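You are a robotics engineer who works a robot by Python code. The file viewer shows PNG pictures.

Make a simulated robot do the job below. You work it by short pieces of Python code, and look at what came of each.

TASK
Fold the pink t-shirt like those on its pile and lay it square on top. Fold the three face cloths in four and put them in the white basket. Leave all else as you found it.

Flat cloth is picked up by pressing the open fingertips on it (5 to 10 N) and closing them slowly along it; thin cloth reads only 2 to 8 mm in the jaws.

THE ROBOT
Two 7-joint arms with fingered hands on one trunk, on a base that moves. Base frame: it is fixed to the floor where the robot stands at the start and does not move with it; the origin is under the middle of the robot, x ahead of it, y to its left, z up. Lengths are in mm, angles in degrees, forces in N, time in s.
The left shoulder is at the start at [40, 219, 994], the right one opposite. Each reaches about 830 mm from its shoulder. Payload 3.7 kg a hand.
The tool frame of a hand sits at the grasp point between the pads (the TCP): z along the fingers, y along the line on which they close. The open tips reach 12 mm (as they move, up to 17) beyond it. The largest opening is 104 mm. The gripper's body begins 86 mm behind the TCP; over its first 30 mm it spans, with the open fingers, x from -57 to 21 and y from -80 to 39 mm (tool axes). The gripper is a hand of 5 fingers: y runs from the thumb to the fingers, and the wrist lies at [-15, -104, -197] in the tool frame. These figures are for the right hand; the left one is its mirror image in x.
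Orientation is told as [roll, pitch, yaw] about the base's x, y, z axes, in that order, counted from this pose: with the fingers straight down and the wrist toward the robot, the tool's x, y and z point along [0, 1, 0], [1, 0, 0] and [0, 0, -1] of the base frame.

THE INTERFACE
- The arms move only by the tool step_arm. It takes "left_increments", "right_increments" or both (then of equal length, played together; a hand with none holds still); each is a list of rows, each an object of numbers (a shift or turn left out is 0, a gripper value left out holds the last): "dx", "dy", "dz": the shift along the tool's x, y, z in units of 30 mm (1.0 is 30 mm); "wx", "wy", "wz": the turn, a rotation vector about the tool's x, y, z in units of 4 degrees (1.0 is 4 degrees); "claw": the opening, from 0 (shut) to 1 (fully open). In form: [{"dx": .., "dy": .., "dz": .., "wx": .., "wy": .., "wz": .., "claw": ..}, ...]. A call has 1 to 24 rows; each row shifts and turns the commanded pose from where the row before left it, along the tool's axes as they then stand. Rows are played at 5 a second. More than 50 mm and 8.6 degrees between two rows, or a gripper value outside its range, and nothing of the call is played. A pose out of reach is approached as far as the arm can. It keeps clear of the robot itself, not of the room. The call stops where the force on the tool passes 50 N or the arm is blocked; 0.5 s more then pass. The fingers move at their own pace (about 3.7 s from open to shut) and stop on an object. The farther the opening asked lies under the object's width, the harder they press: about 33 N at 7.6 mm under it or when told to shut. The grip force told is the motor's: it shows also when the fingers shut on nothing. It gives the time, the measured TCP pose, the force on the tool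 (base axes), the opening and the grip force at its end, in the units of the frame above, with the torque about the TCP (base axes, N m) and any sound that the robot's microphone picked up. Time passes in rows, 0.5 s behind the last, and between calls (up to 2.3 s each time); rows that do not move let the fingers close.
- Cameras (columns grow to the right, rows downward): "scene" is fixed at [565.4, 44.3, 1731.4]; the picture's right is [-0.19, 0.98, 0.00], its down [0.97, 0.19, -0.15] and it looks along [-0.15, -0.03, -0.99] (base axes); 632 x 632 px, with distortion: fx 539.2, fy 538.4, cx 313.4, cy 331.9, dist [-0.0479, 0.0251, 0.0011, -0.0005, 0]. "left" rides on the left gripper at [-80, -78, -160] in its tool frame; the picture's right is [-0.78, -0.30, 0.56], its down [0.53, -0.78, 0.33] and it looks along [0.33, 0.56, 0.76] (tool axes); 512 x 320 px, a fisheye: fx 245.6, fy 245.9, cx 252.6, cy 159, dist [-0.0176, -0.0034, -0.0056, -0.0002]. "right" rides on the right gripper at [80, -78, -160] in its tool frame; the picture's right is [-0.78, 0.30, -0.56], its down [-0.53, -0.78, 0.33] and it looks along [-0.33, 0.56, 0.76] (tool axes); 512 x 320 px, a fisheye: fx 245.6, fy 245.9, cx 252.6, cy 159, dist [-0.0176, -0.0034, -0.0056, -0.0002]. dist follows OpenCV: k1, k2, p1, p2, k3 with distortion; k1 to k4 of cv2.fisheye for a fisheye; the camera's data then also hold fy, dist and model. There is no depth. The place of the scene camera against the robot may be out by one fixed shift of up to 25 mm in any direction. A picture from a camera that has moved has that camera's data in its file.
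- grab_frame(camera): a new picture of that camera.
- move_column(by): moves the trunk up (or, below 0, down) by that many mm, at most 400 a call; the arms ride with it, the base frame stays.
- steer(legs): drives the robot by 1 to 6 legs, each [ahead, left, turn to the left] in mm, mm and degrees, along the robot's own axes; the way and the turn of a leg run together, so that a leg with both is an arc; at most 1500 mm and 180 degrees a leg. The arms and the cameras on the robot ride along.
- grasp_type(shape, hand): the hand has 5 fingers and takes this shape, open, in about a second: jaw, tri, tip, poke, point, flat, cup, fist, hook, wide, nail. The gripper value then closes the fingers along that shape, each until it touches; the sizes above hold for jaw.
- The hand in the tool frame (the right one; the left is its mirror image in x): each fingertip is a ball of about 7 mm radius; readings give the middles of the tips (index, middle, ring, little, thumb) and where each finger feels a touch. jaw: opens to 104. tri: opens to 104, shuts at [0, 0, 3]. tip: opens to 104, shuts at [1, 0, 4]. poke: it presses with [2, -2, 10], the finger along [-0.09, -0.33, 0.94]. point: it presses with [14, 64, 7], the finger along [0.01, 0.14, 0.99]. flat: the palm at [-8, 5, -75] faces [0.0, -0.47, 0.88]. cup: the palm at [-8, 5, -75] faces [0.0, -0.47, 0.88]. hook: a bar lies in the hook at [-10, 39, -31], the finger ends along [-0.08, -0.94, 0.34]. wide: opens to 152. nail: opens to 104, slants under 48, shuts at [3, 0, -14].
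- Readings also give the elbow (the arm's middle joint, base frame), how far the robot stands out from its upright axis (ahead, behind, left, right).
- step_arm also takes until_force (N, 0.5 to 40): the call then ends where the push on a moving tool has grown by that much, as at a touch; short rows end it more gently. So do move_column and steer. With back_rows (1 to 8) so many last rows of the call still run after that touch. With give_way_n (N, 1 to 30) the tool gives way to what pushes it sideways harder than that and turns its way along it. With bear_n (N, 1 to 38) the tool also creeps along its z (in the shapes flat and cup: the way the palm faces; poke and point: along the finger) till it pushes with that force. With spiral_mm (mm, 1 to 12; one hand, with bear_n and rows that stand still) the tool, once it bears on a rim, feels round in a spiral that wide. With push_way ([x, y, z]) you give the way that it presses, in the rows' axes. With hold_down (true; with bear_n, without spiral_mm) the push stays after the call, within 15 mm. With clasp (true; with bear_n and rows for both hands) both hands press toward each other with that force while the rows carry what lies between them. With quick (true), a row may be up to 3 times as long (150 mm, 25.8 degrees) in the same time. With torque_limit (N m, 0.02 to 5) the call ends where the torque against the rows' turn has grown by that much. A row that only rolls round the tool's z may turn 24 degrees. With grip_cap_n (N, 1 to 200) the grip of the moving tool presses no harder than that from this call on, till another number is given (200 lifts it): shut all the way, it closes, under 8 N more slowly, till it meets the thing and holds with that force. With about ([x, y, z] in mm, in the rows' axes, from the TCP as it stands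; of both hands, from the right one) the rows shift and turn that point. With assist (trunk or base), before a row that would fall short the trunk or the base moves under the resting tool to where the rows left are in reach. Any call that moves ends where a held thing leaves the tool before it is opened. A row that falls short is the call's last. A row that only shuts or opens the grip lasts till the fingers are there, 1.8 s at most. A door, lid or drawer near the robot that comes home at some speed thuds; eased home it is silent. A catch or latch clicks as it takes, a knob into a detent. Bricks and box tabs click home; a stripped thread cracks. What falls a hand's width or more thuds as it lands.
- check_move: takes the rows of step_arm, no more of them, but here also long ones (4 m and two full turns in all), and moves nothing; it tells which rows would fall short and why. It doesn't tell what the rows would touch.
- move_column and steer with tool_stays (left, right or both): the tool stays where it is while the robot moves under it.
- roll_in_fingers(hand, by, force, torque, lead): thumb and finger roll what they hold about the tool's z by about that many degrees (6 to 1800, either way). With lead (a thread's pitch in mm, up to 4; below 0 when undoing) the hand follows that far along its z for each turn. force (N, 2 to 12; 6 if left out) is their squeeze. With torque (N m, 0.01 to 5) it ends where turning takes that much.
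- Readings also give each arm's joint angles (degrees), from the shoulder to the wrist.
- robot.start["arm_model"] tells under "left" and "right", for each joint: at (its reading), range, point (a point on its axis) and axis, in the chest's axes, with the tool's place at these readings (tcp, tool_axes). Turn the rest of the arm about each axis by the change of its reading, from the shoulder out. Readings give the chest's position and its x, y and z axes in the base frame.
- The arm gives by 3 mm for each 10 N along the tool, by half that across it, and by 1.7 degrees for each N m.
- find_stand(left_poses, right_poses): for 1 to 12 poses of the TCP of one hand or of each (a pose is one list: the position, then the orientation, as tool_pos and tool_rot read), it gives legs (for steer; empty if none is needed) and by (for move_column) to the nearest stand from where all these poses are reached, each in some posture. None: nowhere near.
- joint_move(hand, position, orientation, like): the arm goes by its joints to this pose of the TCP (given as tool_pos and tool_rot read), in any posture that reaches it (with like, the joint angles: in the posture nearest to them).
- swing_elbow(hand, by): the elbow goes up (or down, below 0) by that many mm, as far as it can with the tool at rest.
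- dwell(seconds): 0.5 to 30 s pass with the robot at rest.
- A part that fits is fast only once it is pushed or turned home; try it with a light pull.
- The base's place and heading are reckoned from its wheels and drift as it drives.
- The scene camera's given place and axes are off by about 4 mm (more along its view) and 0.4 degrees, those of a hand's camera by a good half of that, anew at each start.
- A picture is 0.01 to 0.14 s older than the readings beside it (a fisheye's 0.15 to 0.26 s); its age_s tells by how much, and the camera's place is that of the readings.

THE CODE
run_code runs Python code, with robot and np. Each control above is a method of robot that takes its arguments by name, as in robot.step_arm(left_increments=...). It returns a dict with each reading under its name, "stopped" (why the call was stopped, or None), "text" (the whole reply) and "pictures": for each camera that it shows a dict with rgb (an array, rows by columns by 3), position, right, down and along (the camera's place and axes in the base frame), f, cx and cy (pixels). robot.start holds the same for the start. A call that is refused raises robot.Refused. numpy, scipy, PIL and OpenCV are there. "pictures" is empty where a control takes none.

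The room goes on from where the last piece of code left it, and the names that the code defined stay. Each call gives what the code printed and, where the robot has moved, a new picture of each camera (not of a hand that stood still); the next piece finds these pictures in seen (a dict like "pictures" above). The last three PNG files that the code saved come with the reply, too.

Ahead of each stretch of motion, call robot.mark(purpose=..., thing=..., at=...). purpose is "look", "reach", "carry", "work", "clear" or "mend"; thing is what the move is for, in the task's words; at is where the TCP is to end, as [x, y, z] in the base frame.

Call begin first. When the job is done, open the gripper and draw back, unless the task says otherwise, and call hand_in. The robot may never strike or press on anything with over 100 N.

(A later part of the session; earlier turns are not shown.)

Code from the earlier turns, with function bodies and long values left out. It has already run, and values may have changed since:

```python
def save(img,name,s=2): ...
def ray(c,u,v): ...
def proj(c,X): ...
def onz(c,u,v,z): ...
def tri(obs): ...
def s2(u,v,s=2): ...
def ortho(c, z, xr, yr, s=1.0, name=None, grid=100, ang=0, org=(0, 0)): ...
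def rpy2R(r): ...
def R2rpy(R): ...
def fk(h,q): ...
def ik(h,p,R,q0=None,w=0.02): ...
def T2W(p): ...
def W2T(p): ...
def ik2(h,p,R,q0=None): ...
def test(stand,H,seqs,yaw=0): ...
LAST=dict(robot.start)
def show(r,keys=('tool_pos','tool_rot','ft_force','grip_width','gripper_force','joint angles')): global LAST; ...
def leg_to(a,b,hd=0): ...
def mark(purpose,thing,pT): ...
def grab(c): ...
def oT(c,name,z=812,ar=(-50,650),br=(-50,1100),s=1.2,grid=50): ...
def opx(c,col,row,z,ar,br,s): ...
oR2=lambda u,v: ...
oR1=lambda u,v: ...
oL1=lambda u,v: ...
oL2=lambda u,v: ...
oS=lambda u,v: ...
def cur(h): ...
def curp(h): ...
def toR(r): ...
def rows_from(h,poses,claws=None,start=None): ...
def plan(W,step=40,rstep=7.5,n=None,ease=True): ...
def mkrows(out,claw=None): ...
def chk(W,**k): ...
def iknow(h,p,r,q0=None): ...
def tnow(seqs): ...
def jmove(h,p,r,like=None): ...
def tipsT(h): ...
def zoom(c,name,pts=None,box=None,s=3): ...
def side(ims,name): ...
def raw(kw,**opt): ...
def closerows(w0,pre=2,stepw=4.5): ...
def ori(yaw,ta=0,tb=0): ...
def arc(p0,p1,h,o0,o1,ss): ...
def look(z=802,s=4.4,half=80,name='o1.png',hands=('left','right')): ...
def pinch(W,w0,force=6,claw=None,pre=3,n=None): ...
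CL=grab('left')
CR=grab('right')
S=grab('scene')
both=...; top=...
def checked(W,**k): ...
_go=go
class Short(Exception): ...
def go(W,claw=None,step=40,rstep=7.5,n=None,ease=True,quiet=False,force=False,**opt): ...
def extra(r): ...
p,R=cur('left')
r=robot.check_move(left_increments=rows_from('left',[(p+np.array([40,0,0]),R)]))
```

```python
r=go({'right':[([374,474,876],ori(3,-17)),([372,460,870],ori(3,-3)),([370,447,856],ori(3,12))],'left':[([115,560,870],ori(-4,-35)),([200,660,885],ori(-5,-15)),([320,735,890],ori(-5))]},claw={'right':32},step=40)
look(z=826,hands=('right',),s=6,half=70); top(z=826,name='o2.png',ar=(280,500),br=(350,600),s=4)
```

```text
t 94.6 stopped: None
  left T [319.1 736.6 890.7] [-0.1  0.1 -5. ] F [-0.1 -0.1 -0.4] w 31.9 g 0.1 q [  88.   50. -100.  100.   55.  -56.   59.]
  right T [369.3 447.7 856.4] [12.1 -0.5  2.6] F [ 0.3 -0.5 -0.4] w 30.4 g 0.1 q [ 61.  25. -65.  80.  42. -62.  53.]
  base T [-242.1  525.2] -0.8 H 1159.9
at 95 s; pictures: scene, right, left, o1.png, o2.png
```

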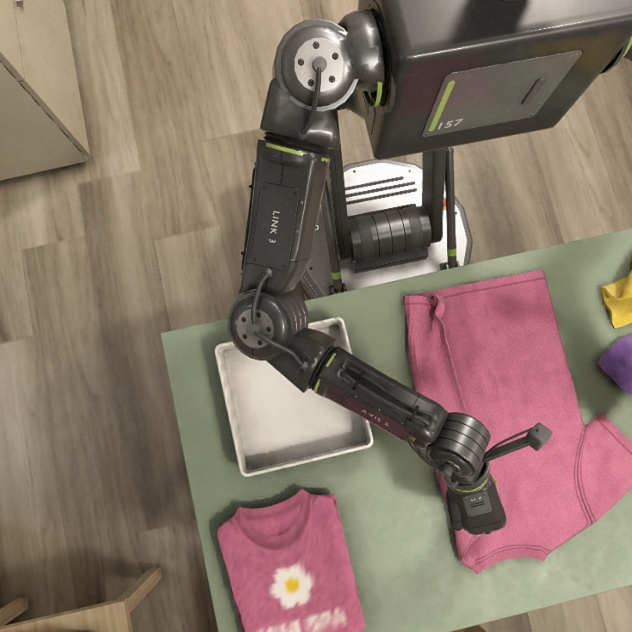

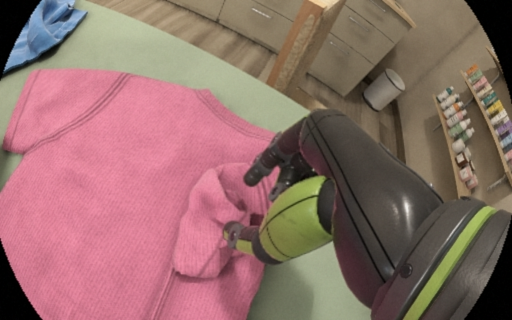

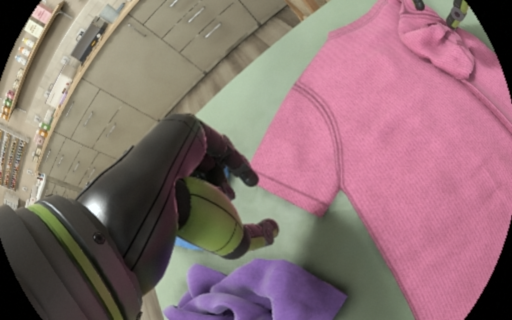

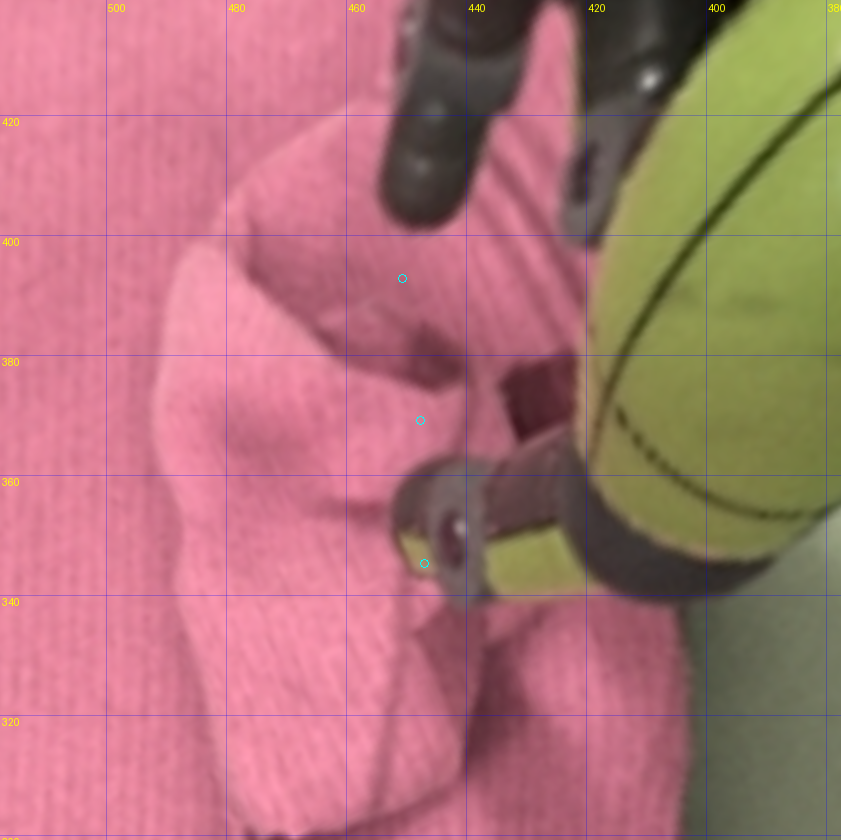

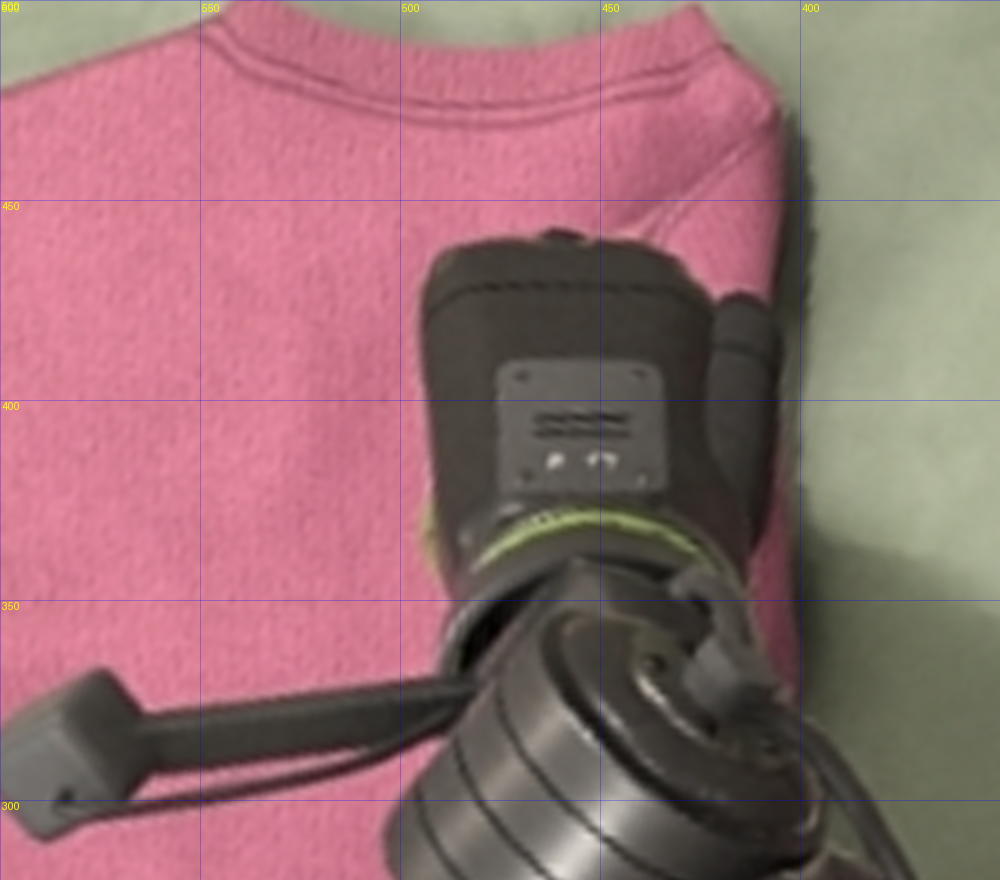

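```python
r=go({'right':[([368,445,829],None)]},n=3,quiet=True)
r=raw(dict(right_increments=[{'claw':0.0}]))
mark('work','pink t-shirt (lay the right sleeve out flat)',[378,535,822])
r=go({'right':[([370,462,848],ori(3,2)),([372,490,852],ori(3,-10))]},step=16)
print(LAST['right_fingertips'])
top(z=815,ar=(250,520),br=(370,700),s=3);CR=grab('right');CL=grab('left')
side([zoom(CL,None,None,(370,0,500,110),5),zoom(CR,None,None,(145,130,305,310),4)],'c.png')
```

```text
t 97.8 stopped: None
  left T [319.  736.6 890.6] [-0.1  0.1 -4.9] F [-0.1 -0.3 -0.1] w 31.9 g 0.1 q [  88.   50. -100.  100.   55.  -56.   60.]
  right T [368.3 445.1 828.5] [12.1 -0.5  2.7] F [ 0.1 -0.3 -0.4] w 0.0 g 11.9 q [ 58.  25. -66.  79.  40. -59.  52.]
  base T [-242.1  525.2] -0.8 H 1159.9
t 99.4 stopped: None
  left T [318.7 736.2 891.1] [-0.1  0.1 -4.9] F [-0.3 -0.3  0. ] w 31.9 g 0.1 q [  88.   50. -100.  100.   55.  -56.   60.]
  right T [372.  490.  852.7] [-10.    0.6   3. ] F [-0.4 -0.1  0.2] w 0.0 g 11.6 q [ 68.   9. -74.  69.  30. -78.  52.]
  base T [-242.1  525.2] -0.8 H 1159.9
[[1.9, 7.4, 5.0], [-7.9, -1.7, -58.6], [-25.3, -4.4, -65.1], [-37.2, -5.7, -71.7], [0.6, -7.7, 4.8]]
at 99 s; pictures: scene, right, o1.png, c.png
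```

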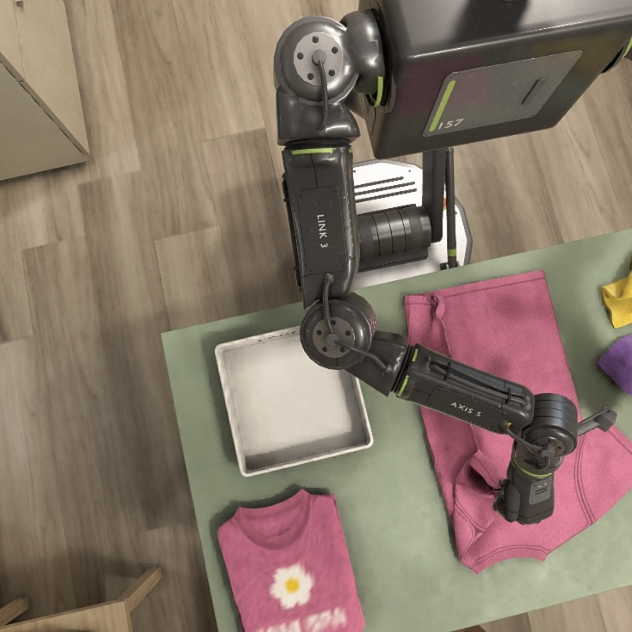

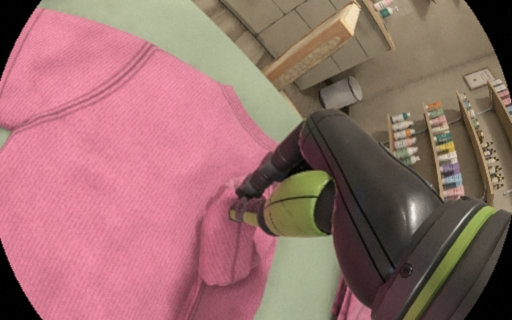

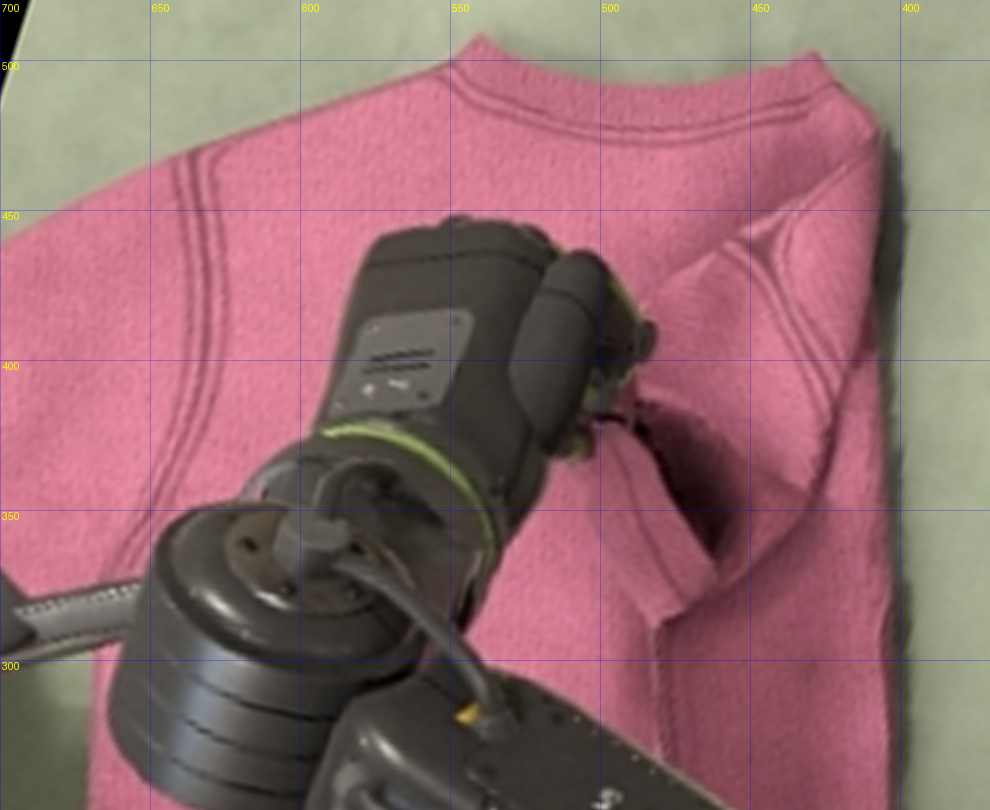

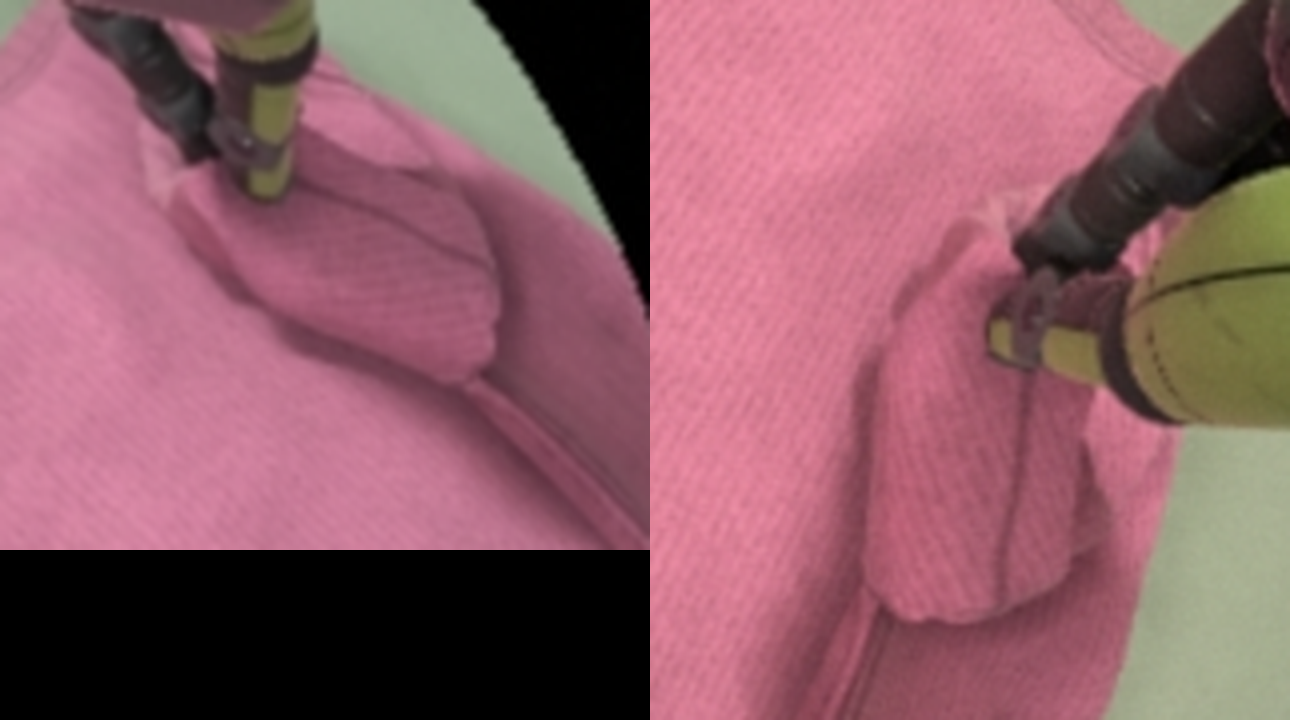

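```python
r=go({'right':[([374,515,840],ori(3,-20)),([376,534,822],ori(3,-30))],'left':[([335,785,895],None),([350,815,895],None)]},step=20)
top(z=810,ar=(250,520),br=(370,700),s=3)
```

```text
t 101.1 stopped: None
  left T [349.8 815.8 895.2] [-0.2  0.  -5. ] F [-0.3 -0.1  0.3] w 31.9 g 0.2 q [  89.   55. -101.   90.   65.  -48.   42.]
  right T [376.2 534.4 821.7] [-30.1   1.4   2.6] F [-0.4  0.8  1.1] w 0.0 g 12.0 q [ 71. -14. -88.  38.  28. -78.  49.]
  base T [-242.1  525.2] -0.8 H 1160.2
at 101 s; pictures: scene, right, left, o1.png
```

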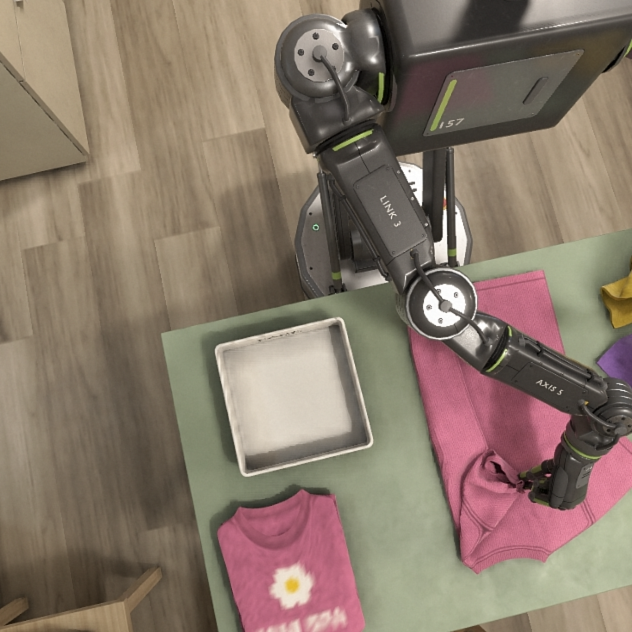

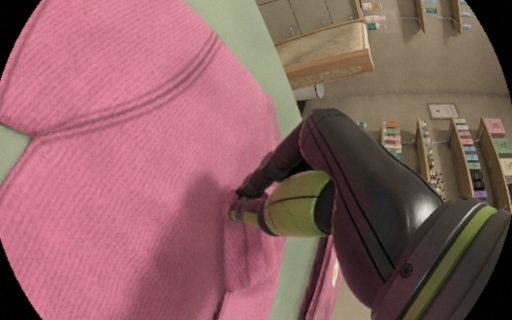

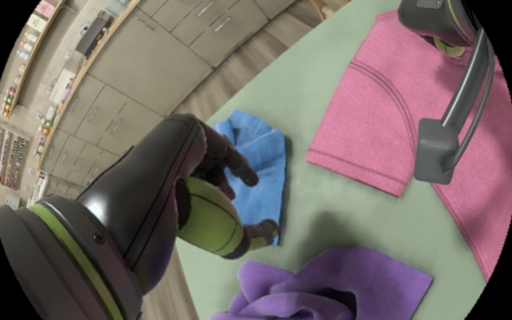

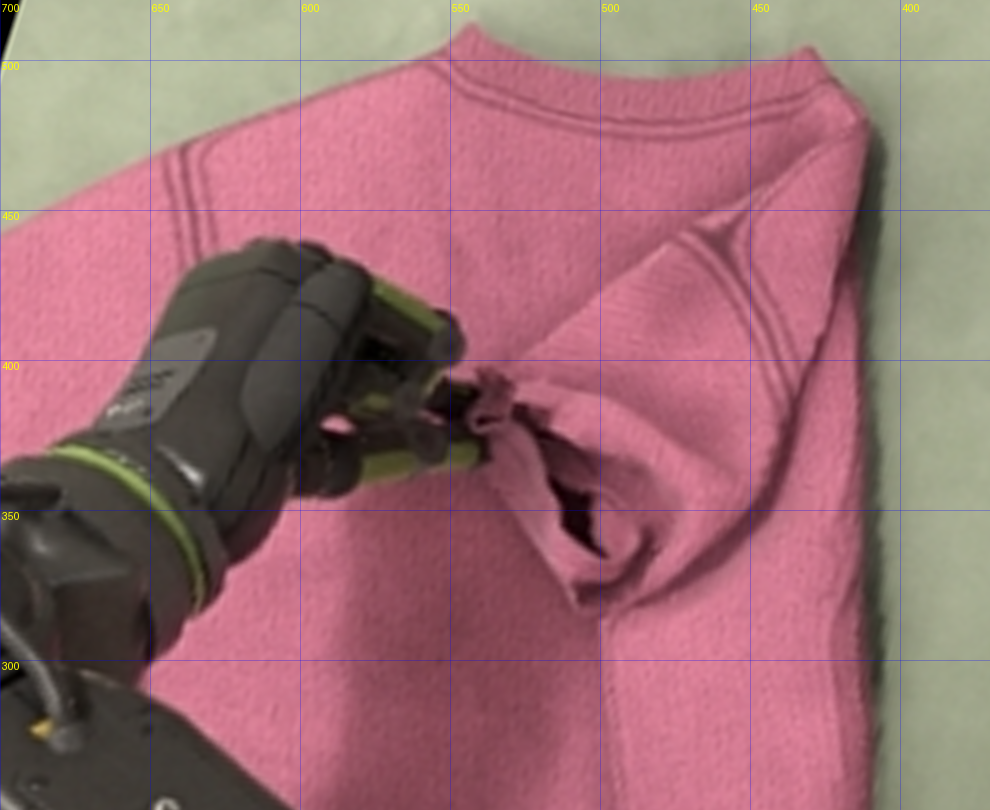

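```python
mark('clear','pink t-shirt',[370,530,870])
r=raw(dict(right_increments=[{'claw':26/104}]))
mark('reach','pink t-shirt (left hem corner and left sleeve tip)',[48,668,809])
r=go({'right':[([374,545,850],ori(3,-25)),([270,540,895],ori(25,-5)),([130,610,885],ori(55)),([50,664,845],ori(75))],
      'left':[([355,812,895],None),([380,790,890],ori(-3)),([398,755,870],ori(0)),([402,745,845],ori(0))]},claw={'left':31},step=40)
look(z=802); top(name='o2.png')
```

```text
t 102.8 stopped: None
  left T [350.  815.7 894.9] [-0.2  0.1 -4.9] F [-0.3 -0.1 -0.1] w 31.9 g 0.0 q [  89.   55. -101.   90.   65.  -48.   42.]
  right T [375.5 535.1 821.9] [-30.    1.3   2.7] F [-0.6  0.9  1. ] w 28.2 g 0.2 q [ 71. -14. -88.  39.  28. -79.  49.]
  base T [-242.1  525.2] -0.8 H 1160.2
t 106.4 stopped: None
  left T [402.2 745.2 845. ] [ 0.2 -0.1  0.1] F [-0.1 -0.2 -0.1] w 31.9 g 0.1 q [  83.   37. -101.   74.   58.  -48.   54.]
  right T [ 50.6 663.3 845.6] [-0.1 -0.2 74.9] F [0.  0.1 0.2] w 28.2 g 0.0 q [ 62.  10. -89. 114.  46. -64.  29.]
  base T [-242.1  525.2] -0.8 H 1161.2
at 106 s; pictures: scene, right, left, o1.png, o2.png
```

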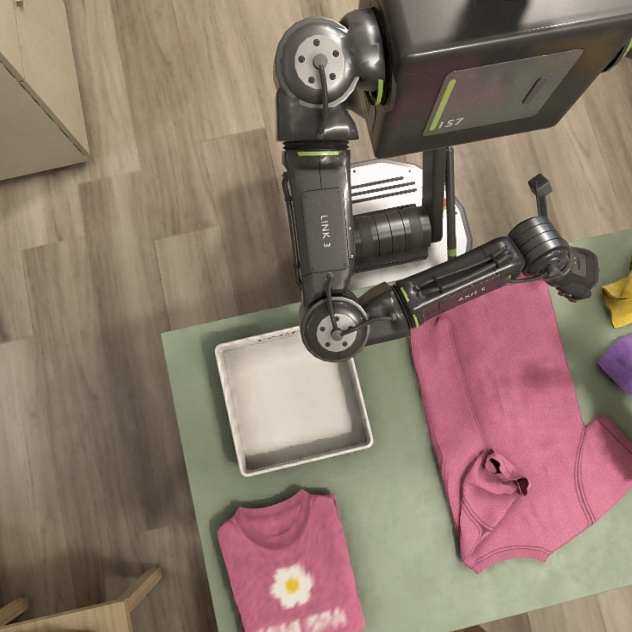

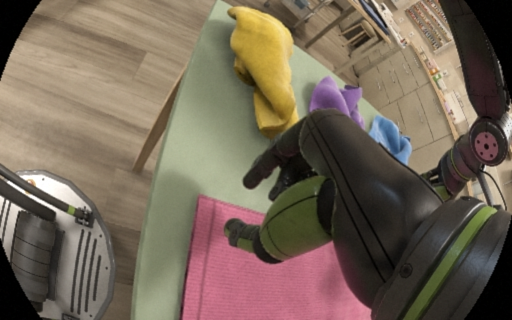

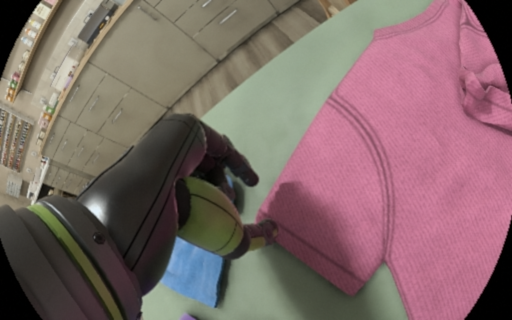

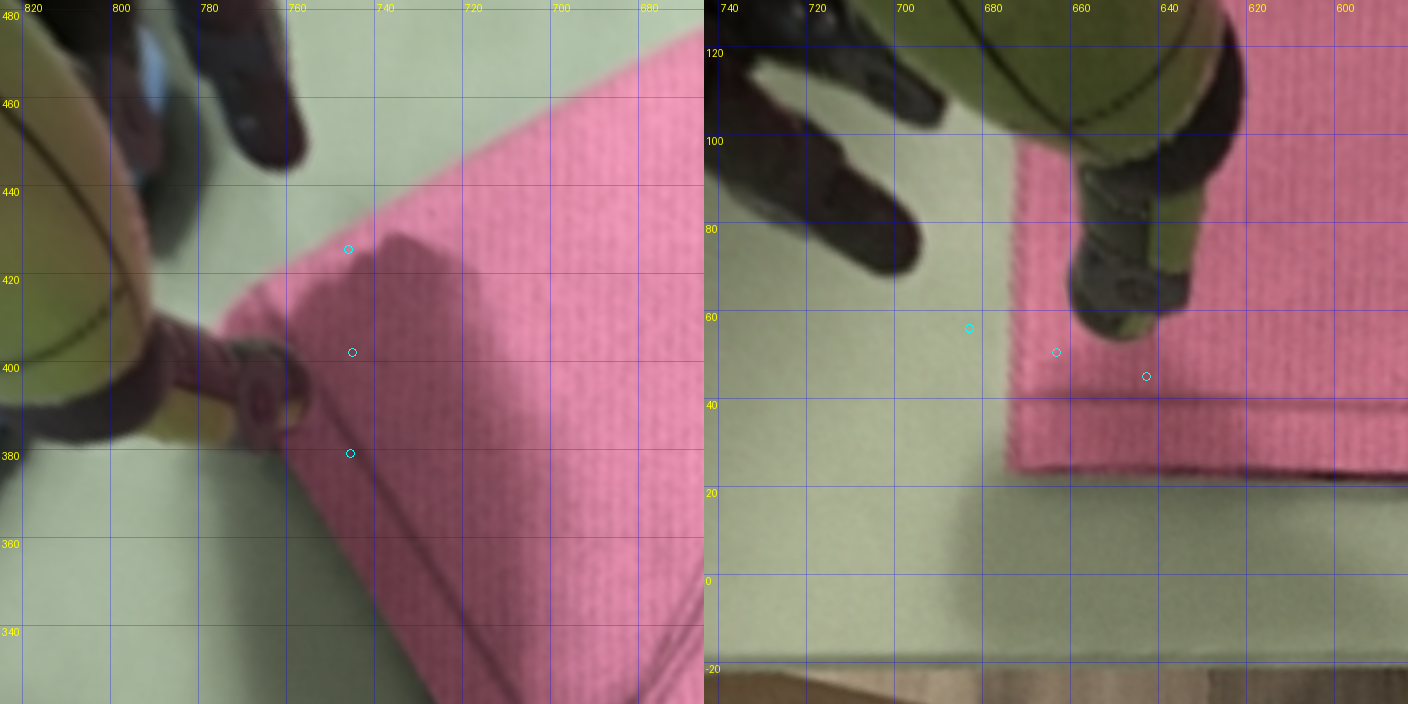

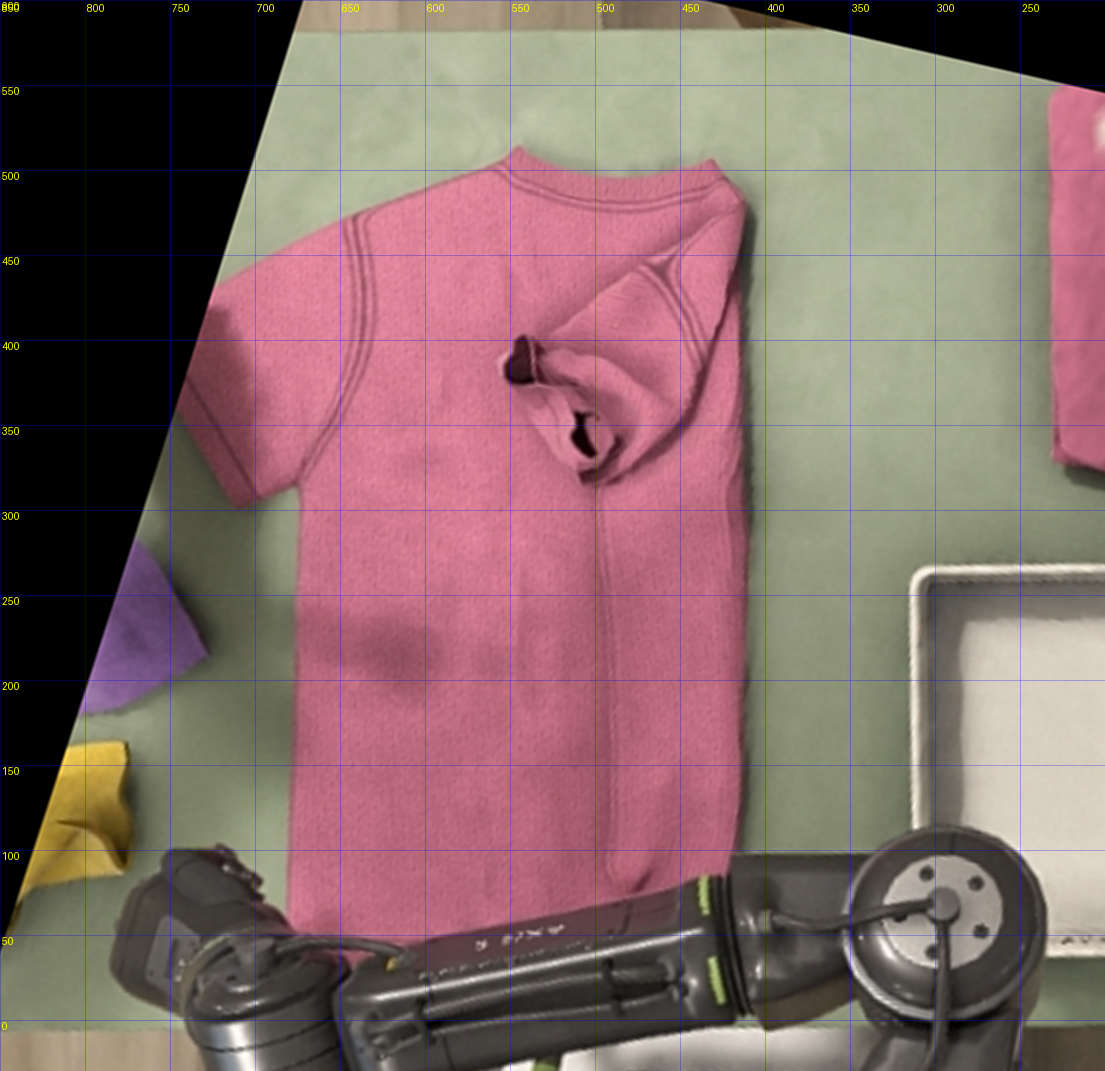

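```python
mark('work','pink t-shirt (pinch left hem corner and sleeve tip)',[39,665,809])
r=pinch({'right':[([40,665,828],ori(84)),([39,665,812],None)],'left':[([406,752,830],None),([407,753,815],None)]},30,pre=4,force=7)
print(LAST['right_fingertips'],LAST['left_fingertips'])
r=go({'right':[([39,660,822],ori(84,8))],'left':[([405,745,830],ori(0,4))]},n=3)
look(z=802); both()
```

```text
t 113.4 stopped: None
  left T [407.5 752.  811.2] [ 0.1 -0.2  0.1] F [-1.6 -0.3  7.5] w 7.2 g 12.0 q [  79.   36. -101.   69.   57.  -43.   53.]
  right T [ 37.8 666.1 808.8] [ 0.2 -0.  84. ] F [-1.4  0.2  6.1] w 0.0 g 12.3 q [ 61.  10. -93. 109.  50. -56.  17.]
  base T [-242.1  525.2] -0.8 H 1161.2
[[2.2, 2.7, 4.3], [-9.4, -4.4, -54.4], [-25.0, -7.1, -60.8], [-36.1, -8.1, -67.4], [-2.0, -5.3, 4.3]] [[-1.6, 6.1, 3.3], [9.4, -3.0, -58.7], [24.7, -4.3, -66.4], [37.8, -5.5, -70.4], [-0.4, -8.3, 2.1]]
t 114.5 stopped: None
  left T [404.6 746.4 826.5] [4.  0.  0.2] F [ 0.1 -0.3 -0.2] w 6.9 g 12.1 q [  81.   35. -101.   72.   54.  -49.   55.]
  right T [ 40.7 658.2 819.6] [ 0.9 -8.  83.9] F [-0.1 -0.2 -0.4] w 0.0 g 11.4 q [ 58.  16. -91. 113.  48. -49.  15.]
  base T [-242.   525.2] -0.8 H 1161.4
at 115 s; pictures: scene, right, left, o1.png, c.png
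```

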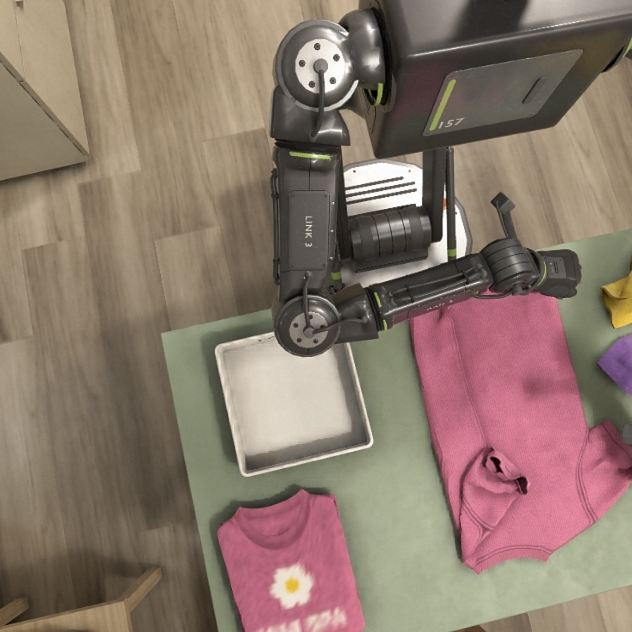

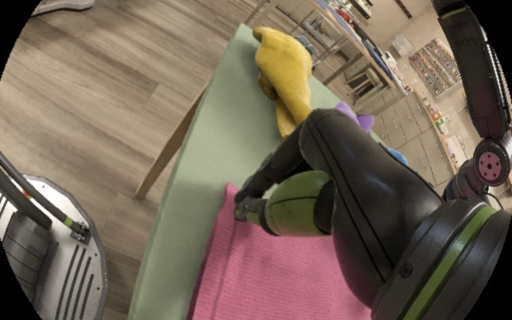

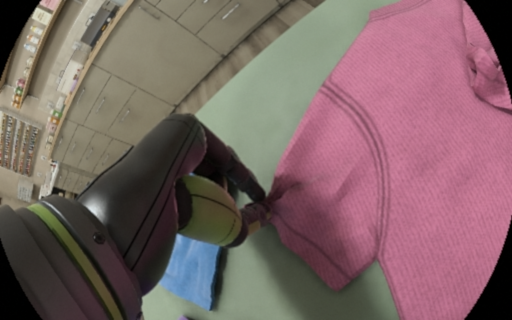

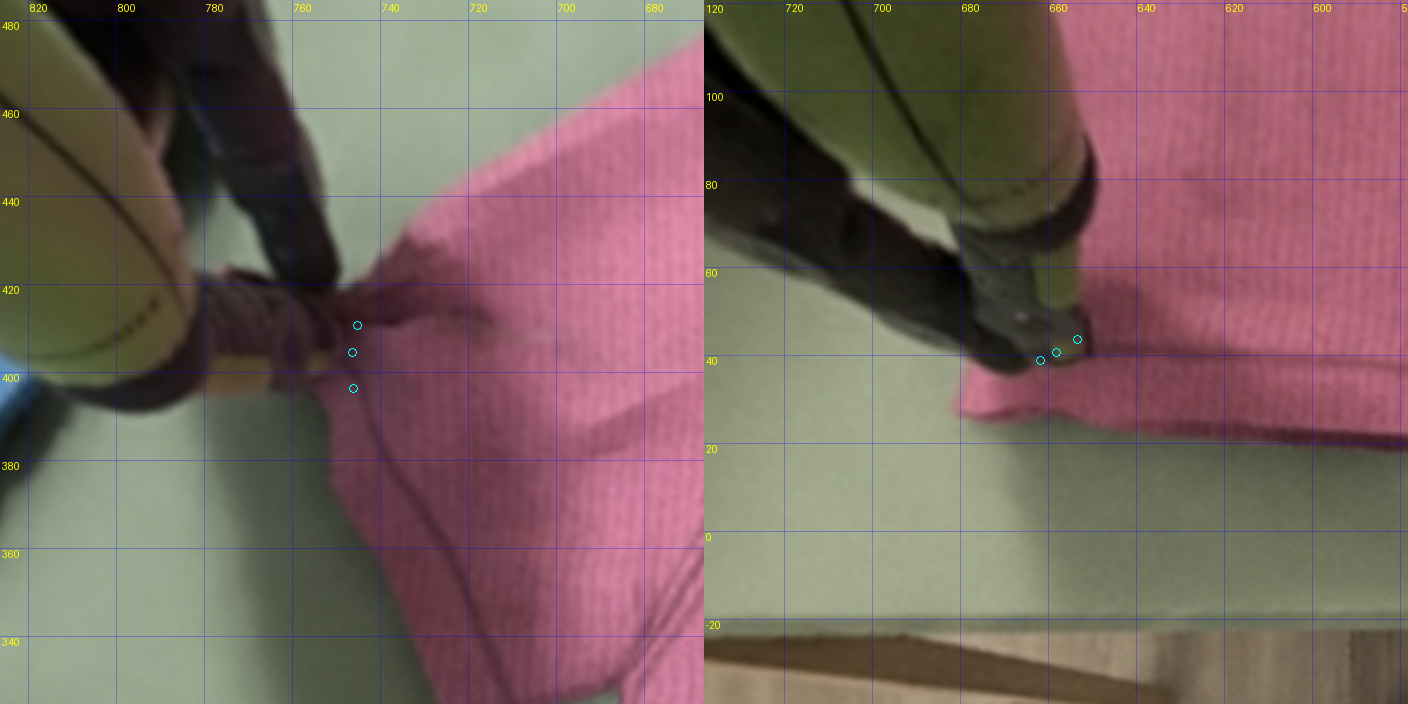

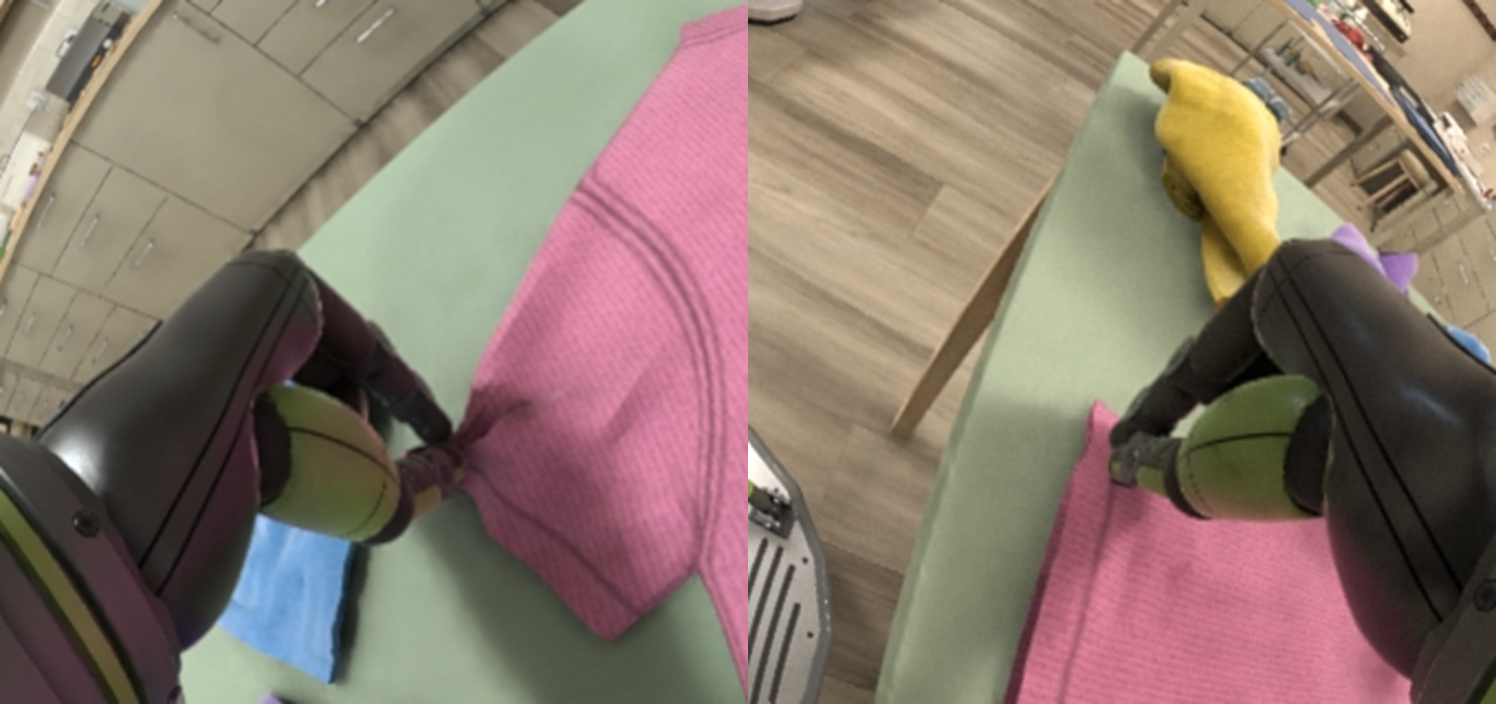

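```python
mark('mend','pink t-shirt (left hem corner, new pinch)',[44,672,809])
r=go({'right':[([42,664,832],ori(60,3)),([44,670,834],ori(12))]},claw=34)
look(z=802,hands=('right',),s=6,half=70)
```

```text
t 117.3 stopped: None
  left T [404.5 746.4 826.3] [3.9 0.  0.1] F [ 0.  -0.2 -0.4] w 6.9 g 11.8 q [  81.   35. -101.   72.   54.  -49.   55.]
  right T [ 43.9 670.8 833.4] [-0.4  0.  11.9] F [ 0.3 -0.1  0.1] w 32.8 g 0.1 q [  45.   -8.  -88.  110.    9. -110.   82.]
  base T [-242.1  525.2] -0.8 H 1159.9
at 117 s; pictures: scene, right, o1.png
```

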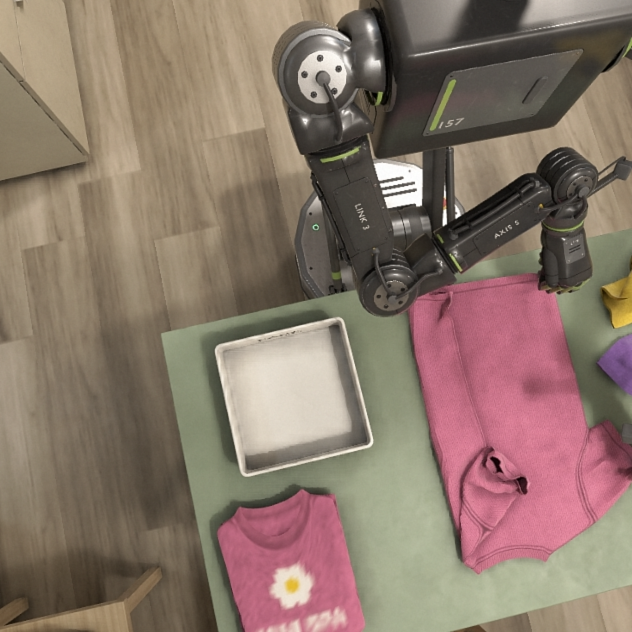

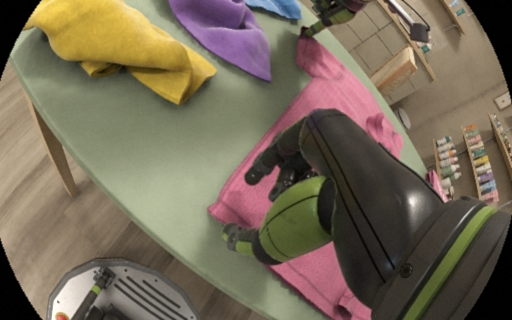

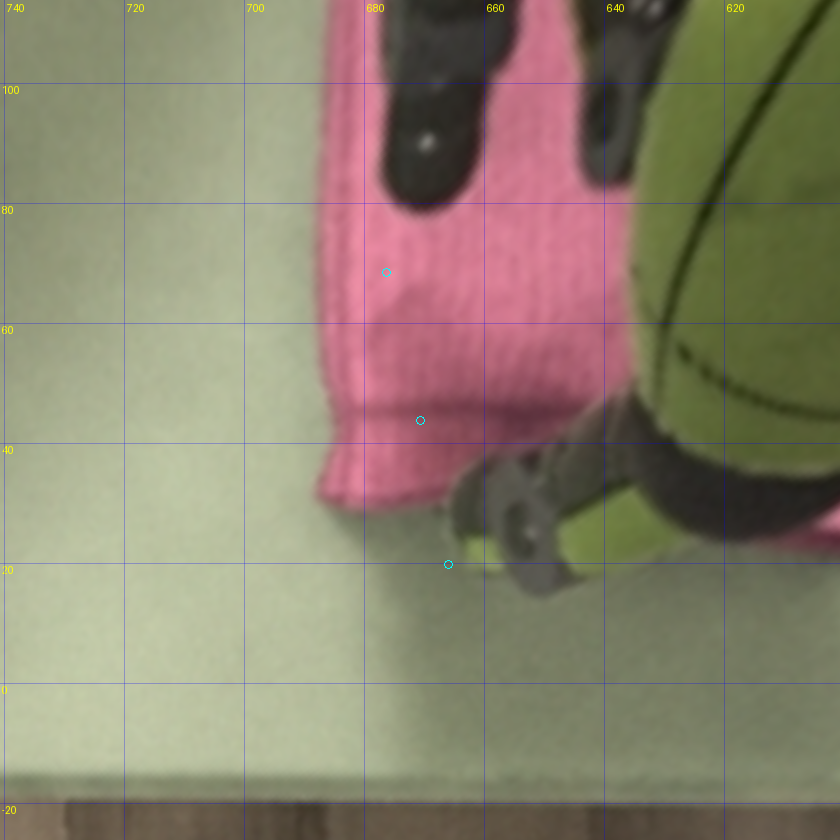

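```python
r=pinch({'right':[([55,674,822],ori(11)),([56,674,812],None)]},33,pre=4,force=7)
print(LAST['right_fingertips'])
r=go({'right':[([56,670,822],ori(11,10))]},n=3)
top(); both()
```

```text
t 122.9 stopped: None
  left T [404.8 746.  826.3] [3.9 0.  0.1] F [-0.1  0.   0. ] w 6.9 g 12.2 q [  81.   35. -101.   72.   54.  -49.   55.]
  right T [ 55.8 674.4 806.9] [ 0.1 -0.2 11. ] F [ 0.3 -1.3  8.7] w 10.8 g 11.8 q [  44.   -6.  -89.  106.    7. -105.   82.]
  base T [-242.1  525.2] -0.8 H 1159.9
   >> right_touch: [[4.2, 8.6, 11.2], -, -, -, [3.6, -10.9, 10.7]]
[[2.1, 8.7, 1.9], [-8.1, -2.4, -58.5], [-25.5, -4.8, -65.4], [-38.0, -6.5, -70.2], [0.6, -8.1, 1.0]]
t 124.0 stopped: None
  left T [404.8 746.2 826.2] [3.9 0.  0.1] F [-0.2 -0.   0. ] w 6.9 g 11.9 q [  81.   35. -101.   72.   54.  -49.   55.]
  right T [ 56.1 669.1 818.9] [ 9.9 -1.9 10.9] F [ 0.3 -0.3 -0.3] w 9.8 g 11.9 q [ 42.   0. -87. 114.   5. -98.  85.]
  base T [-242.1  525.3] -0.8 H 1159.8
at 124 s; pictures: scene, right, o1.png, c.png
```

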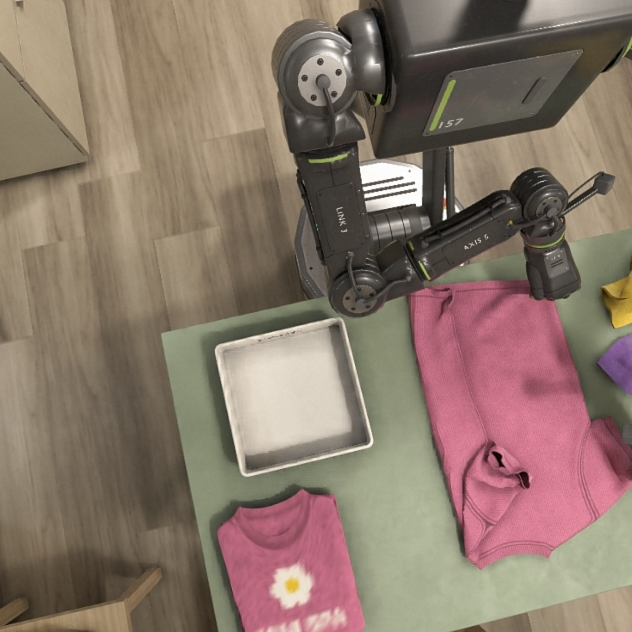

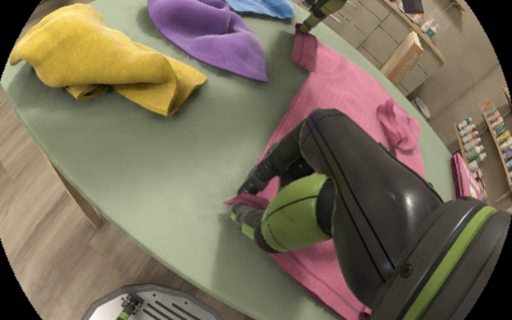

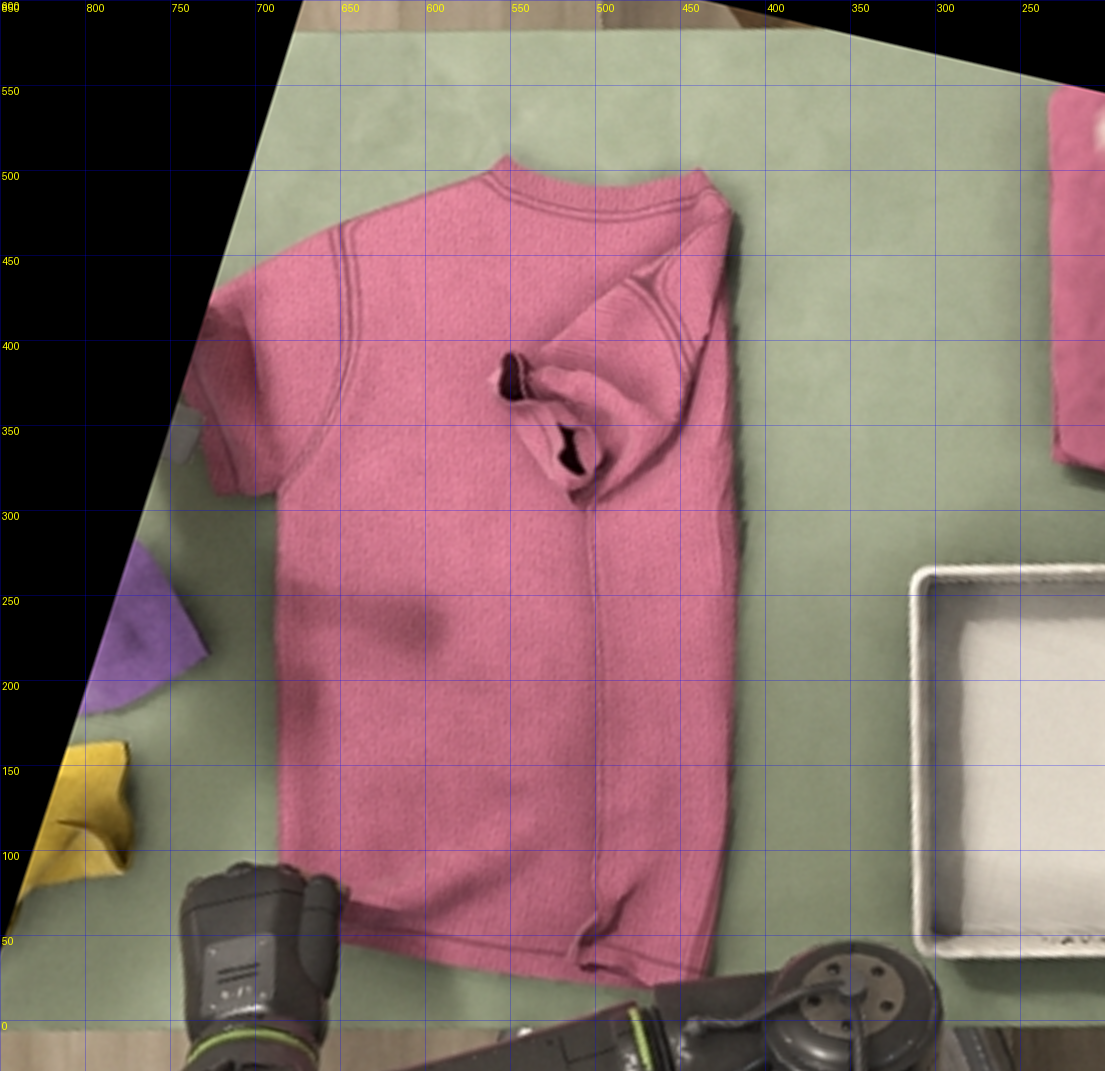

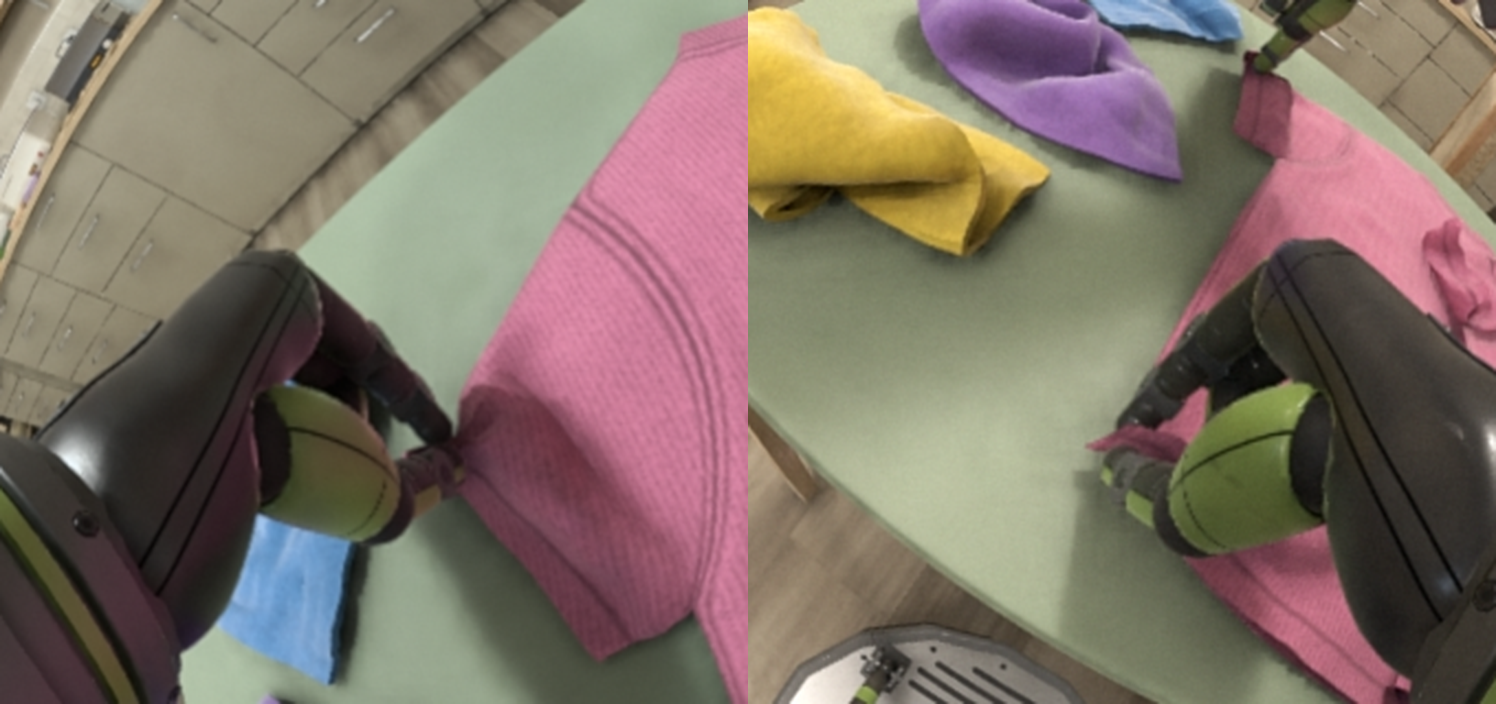

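```python
mark('work','pink t-shirt (fold left side in)',[395,500,824])
WL=[([401,700,848],ori(0,12)),([398,625,862],ori(-5,20)),([396,550,852],ori(-10,24)),([395,510,832],ori(-14,26))]
WR=[([54,652,824],ori(9,28)),([51,625,827],ori(6,42)),([49,596,825],ori(4,47)),([48,579,820],ori(3,48))]
r=go({'right':WR,'left':WL},step=18)
top();both()
```

```text
t 128.1 stopped: None
  left T [394.9 509.3 831.7] [ 25.4   6.  -12.5] F [-0.3 -0.1  0.2] w 6.9 g 12.0 q [ 77.  -9. -94.  39.  44. -69.  40.]
  right T [ 48.1 578.9 819.9] [47.8 -2.1  2.3] F [ 0.8 -0.7 -1.2] w 9.8 g 11.7 q [ 24.  37. -80. 130. -11. -52. 110.]
  base T [-242.1  525.2] -0.8 H 1160.3
at 128 s; pictures: scene, right, left, o1.png, c.png
```

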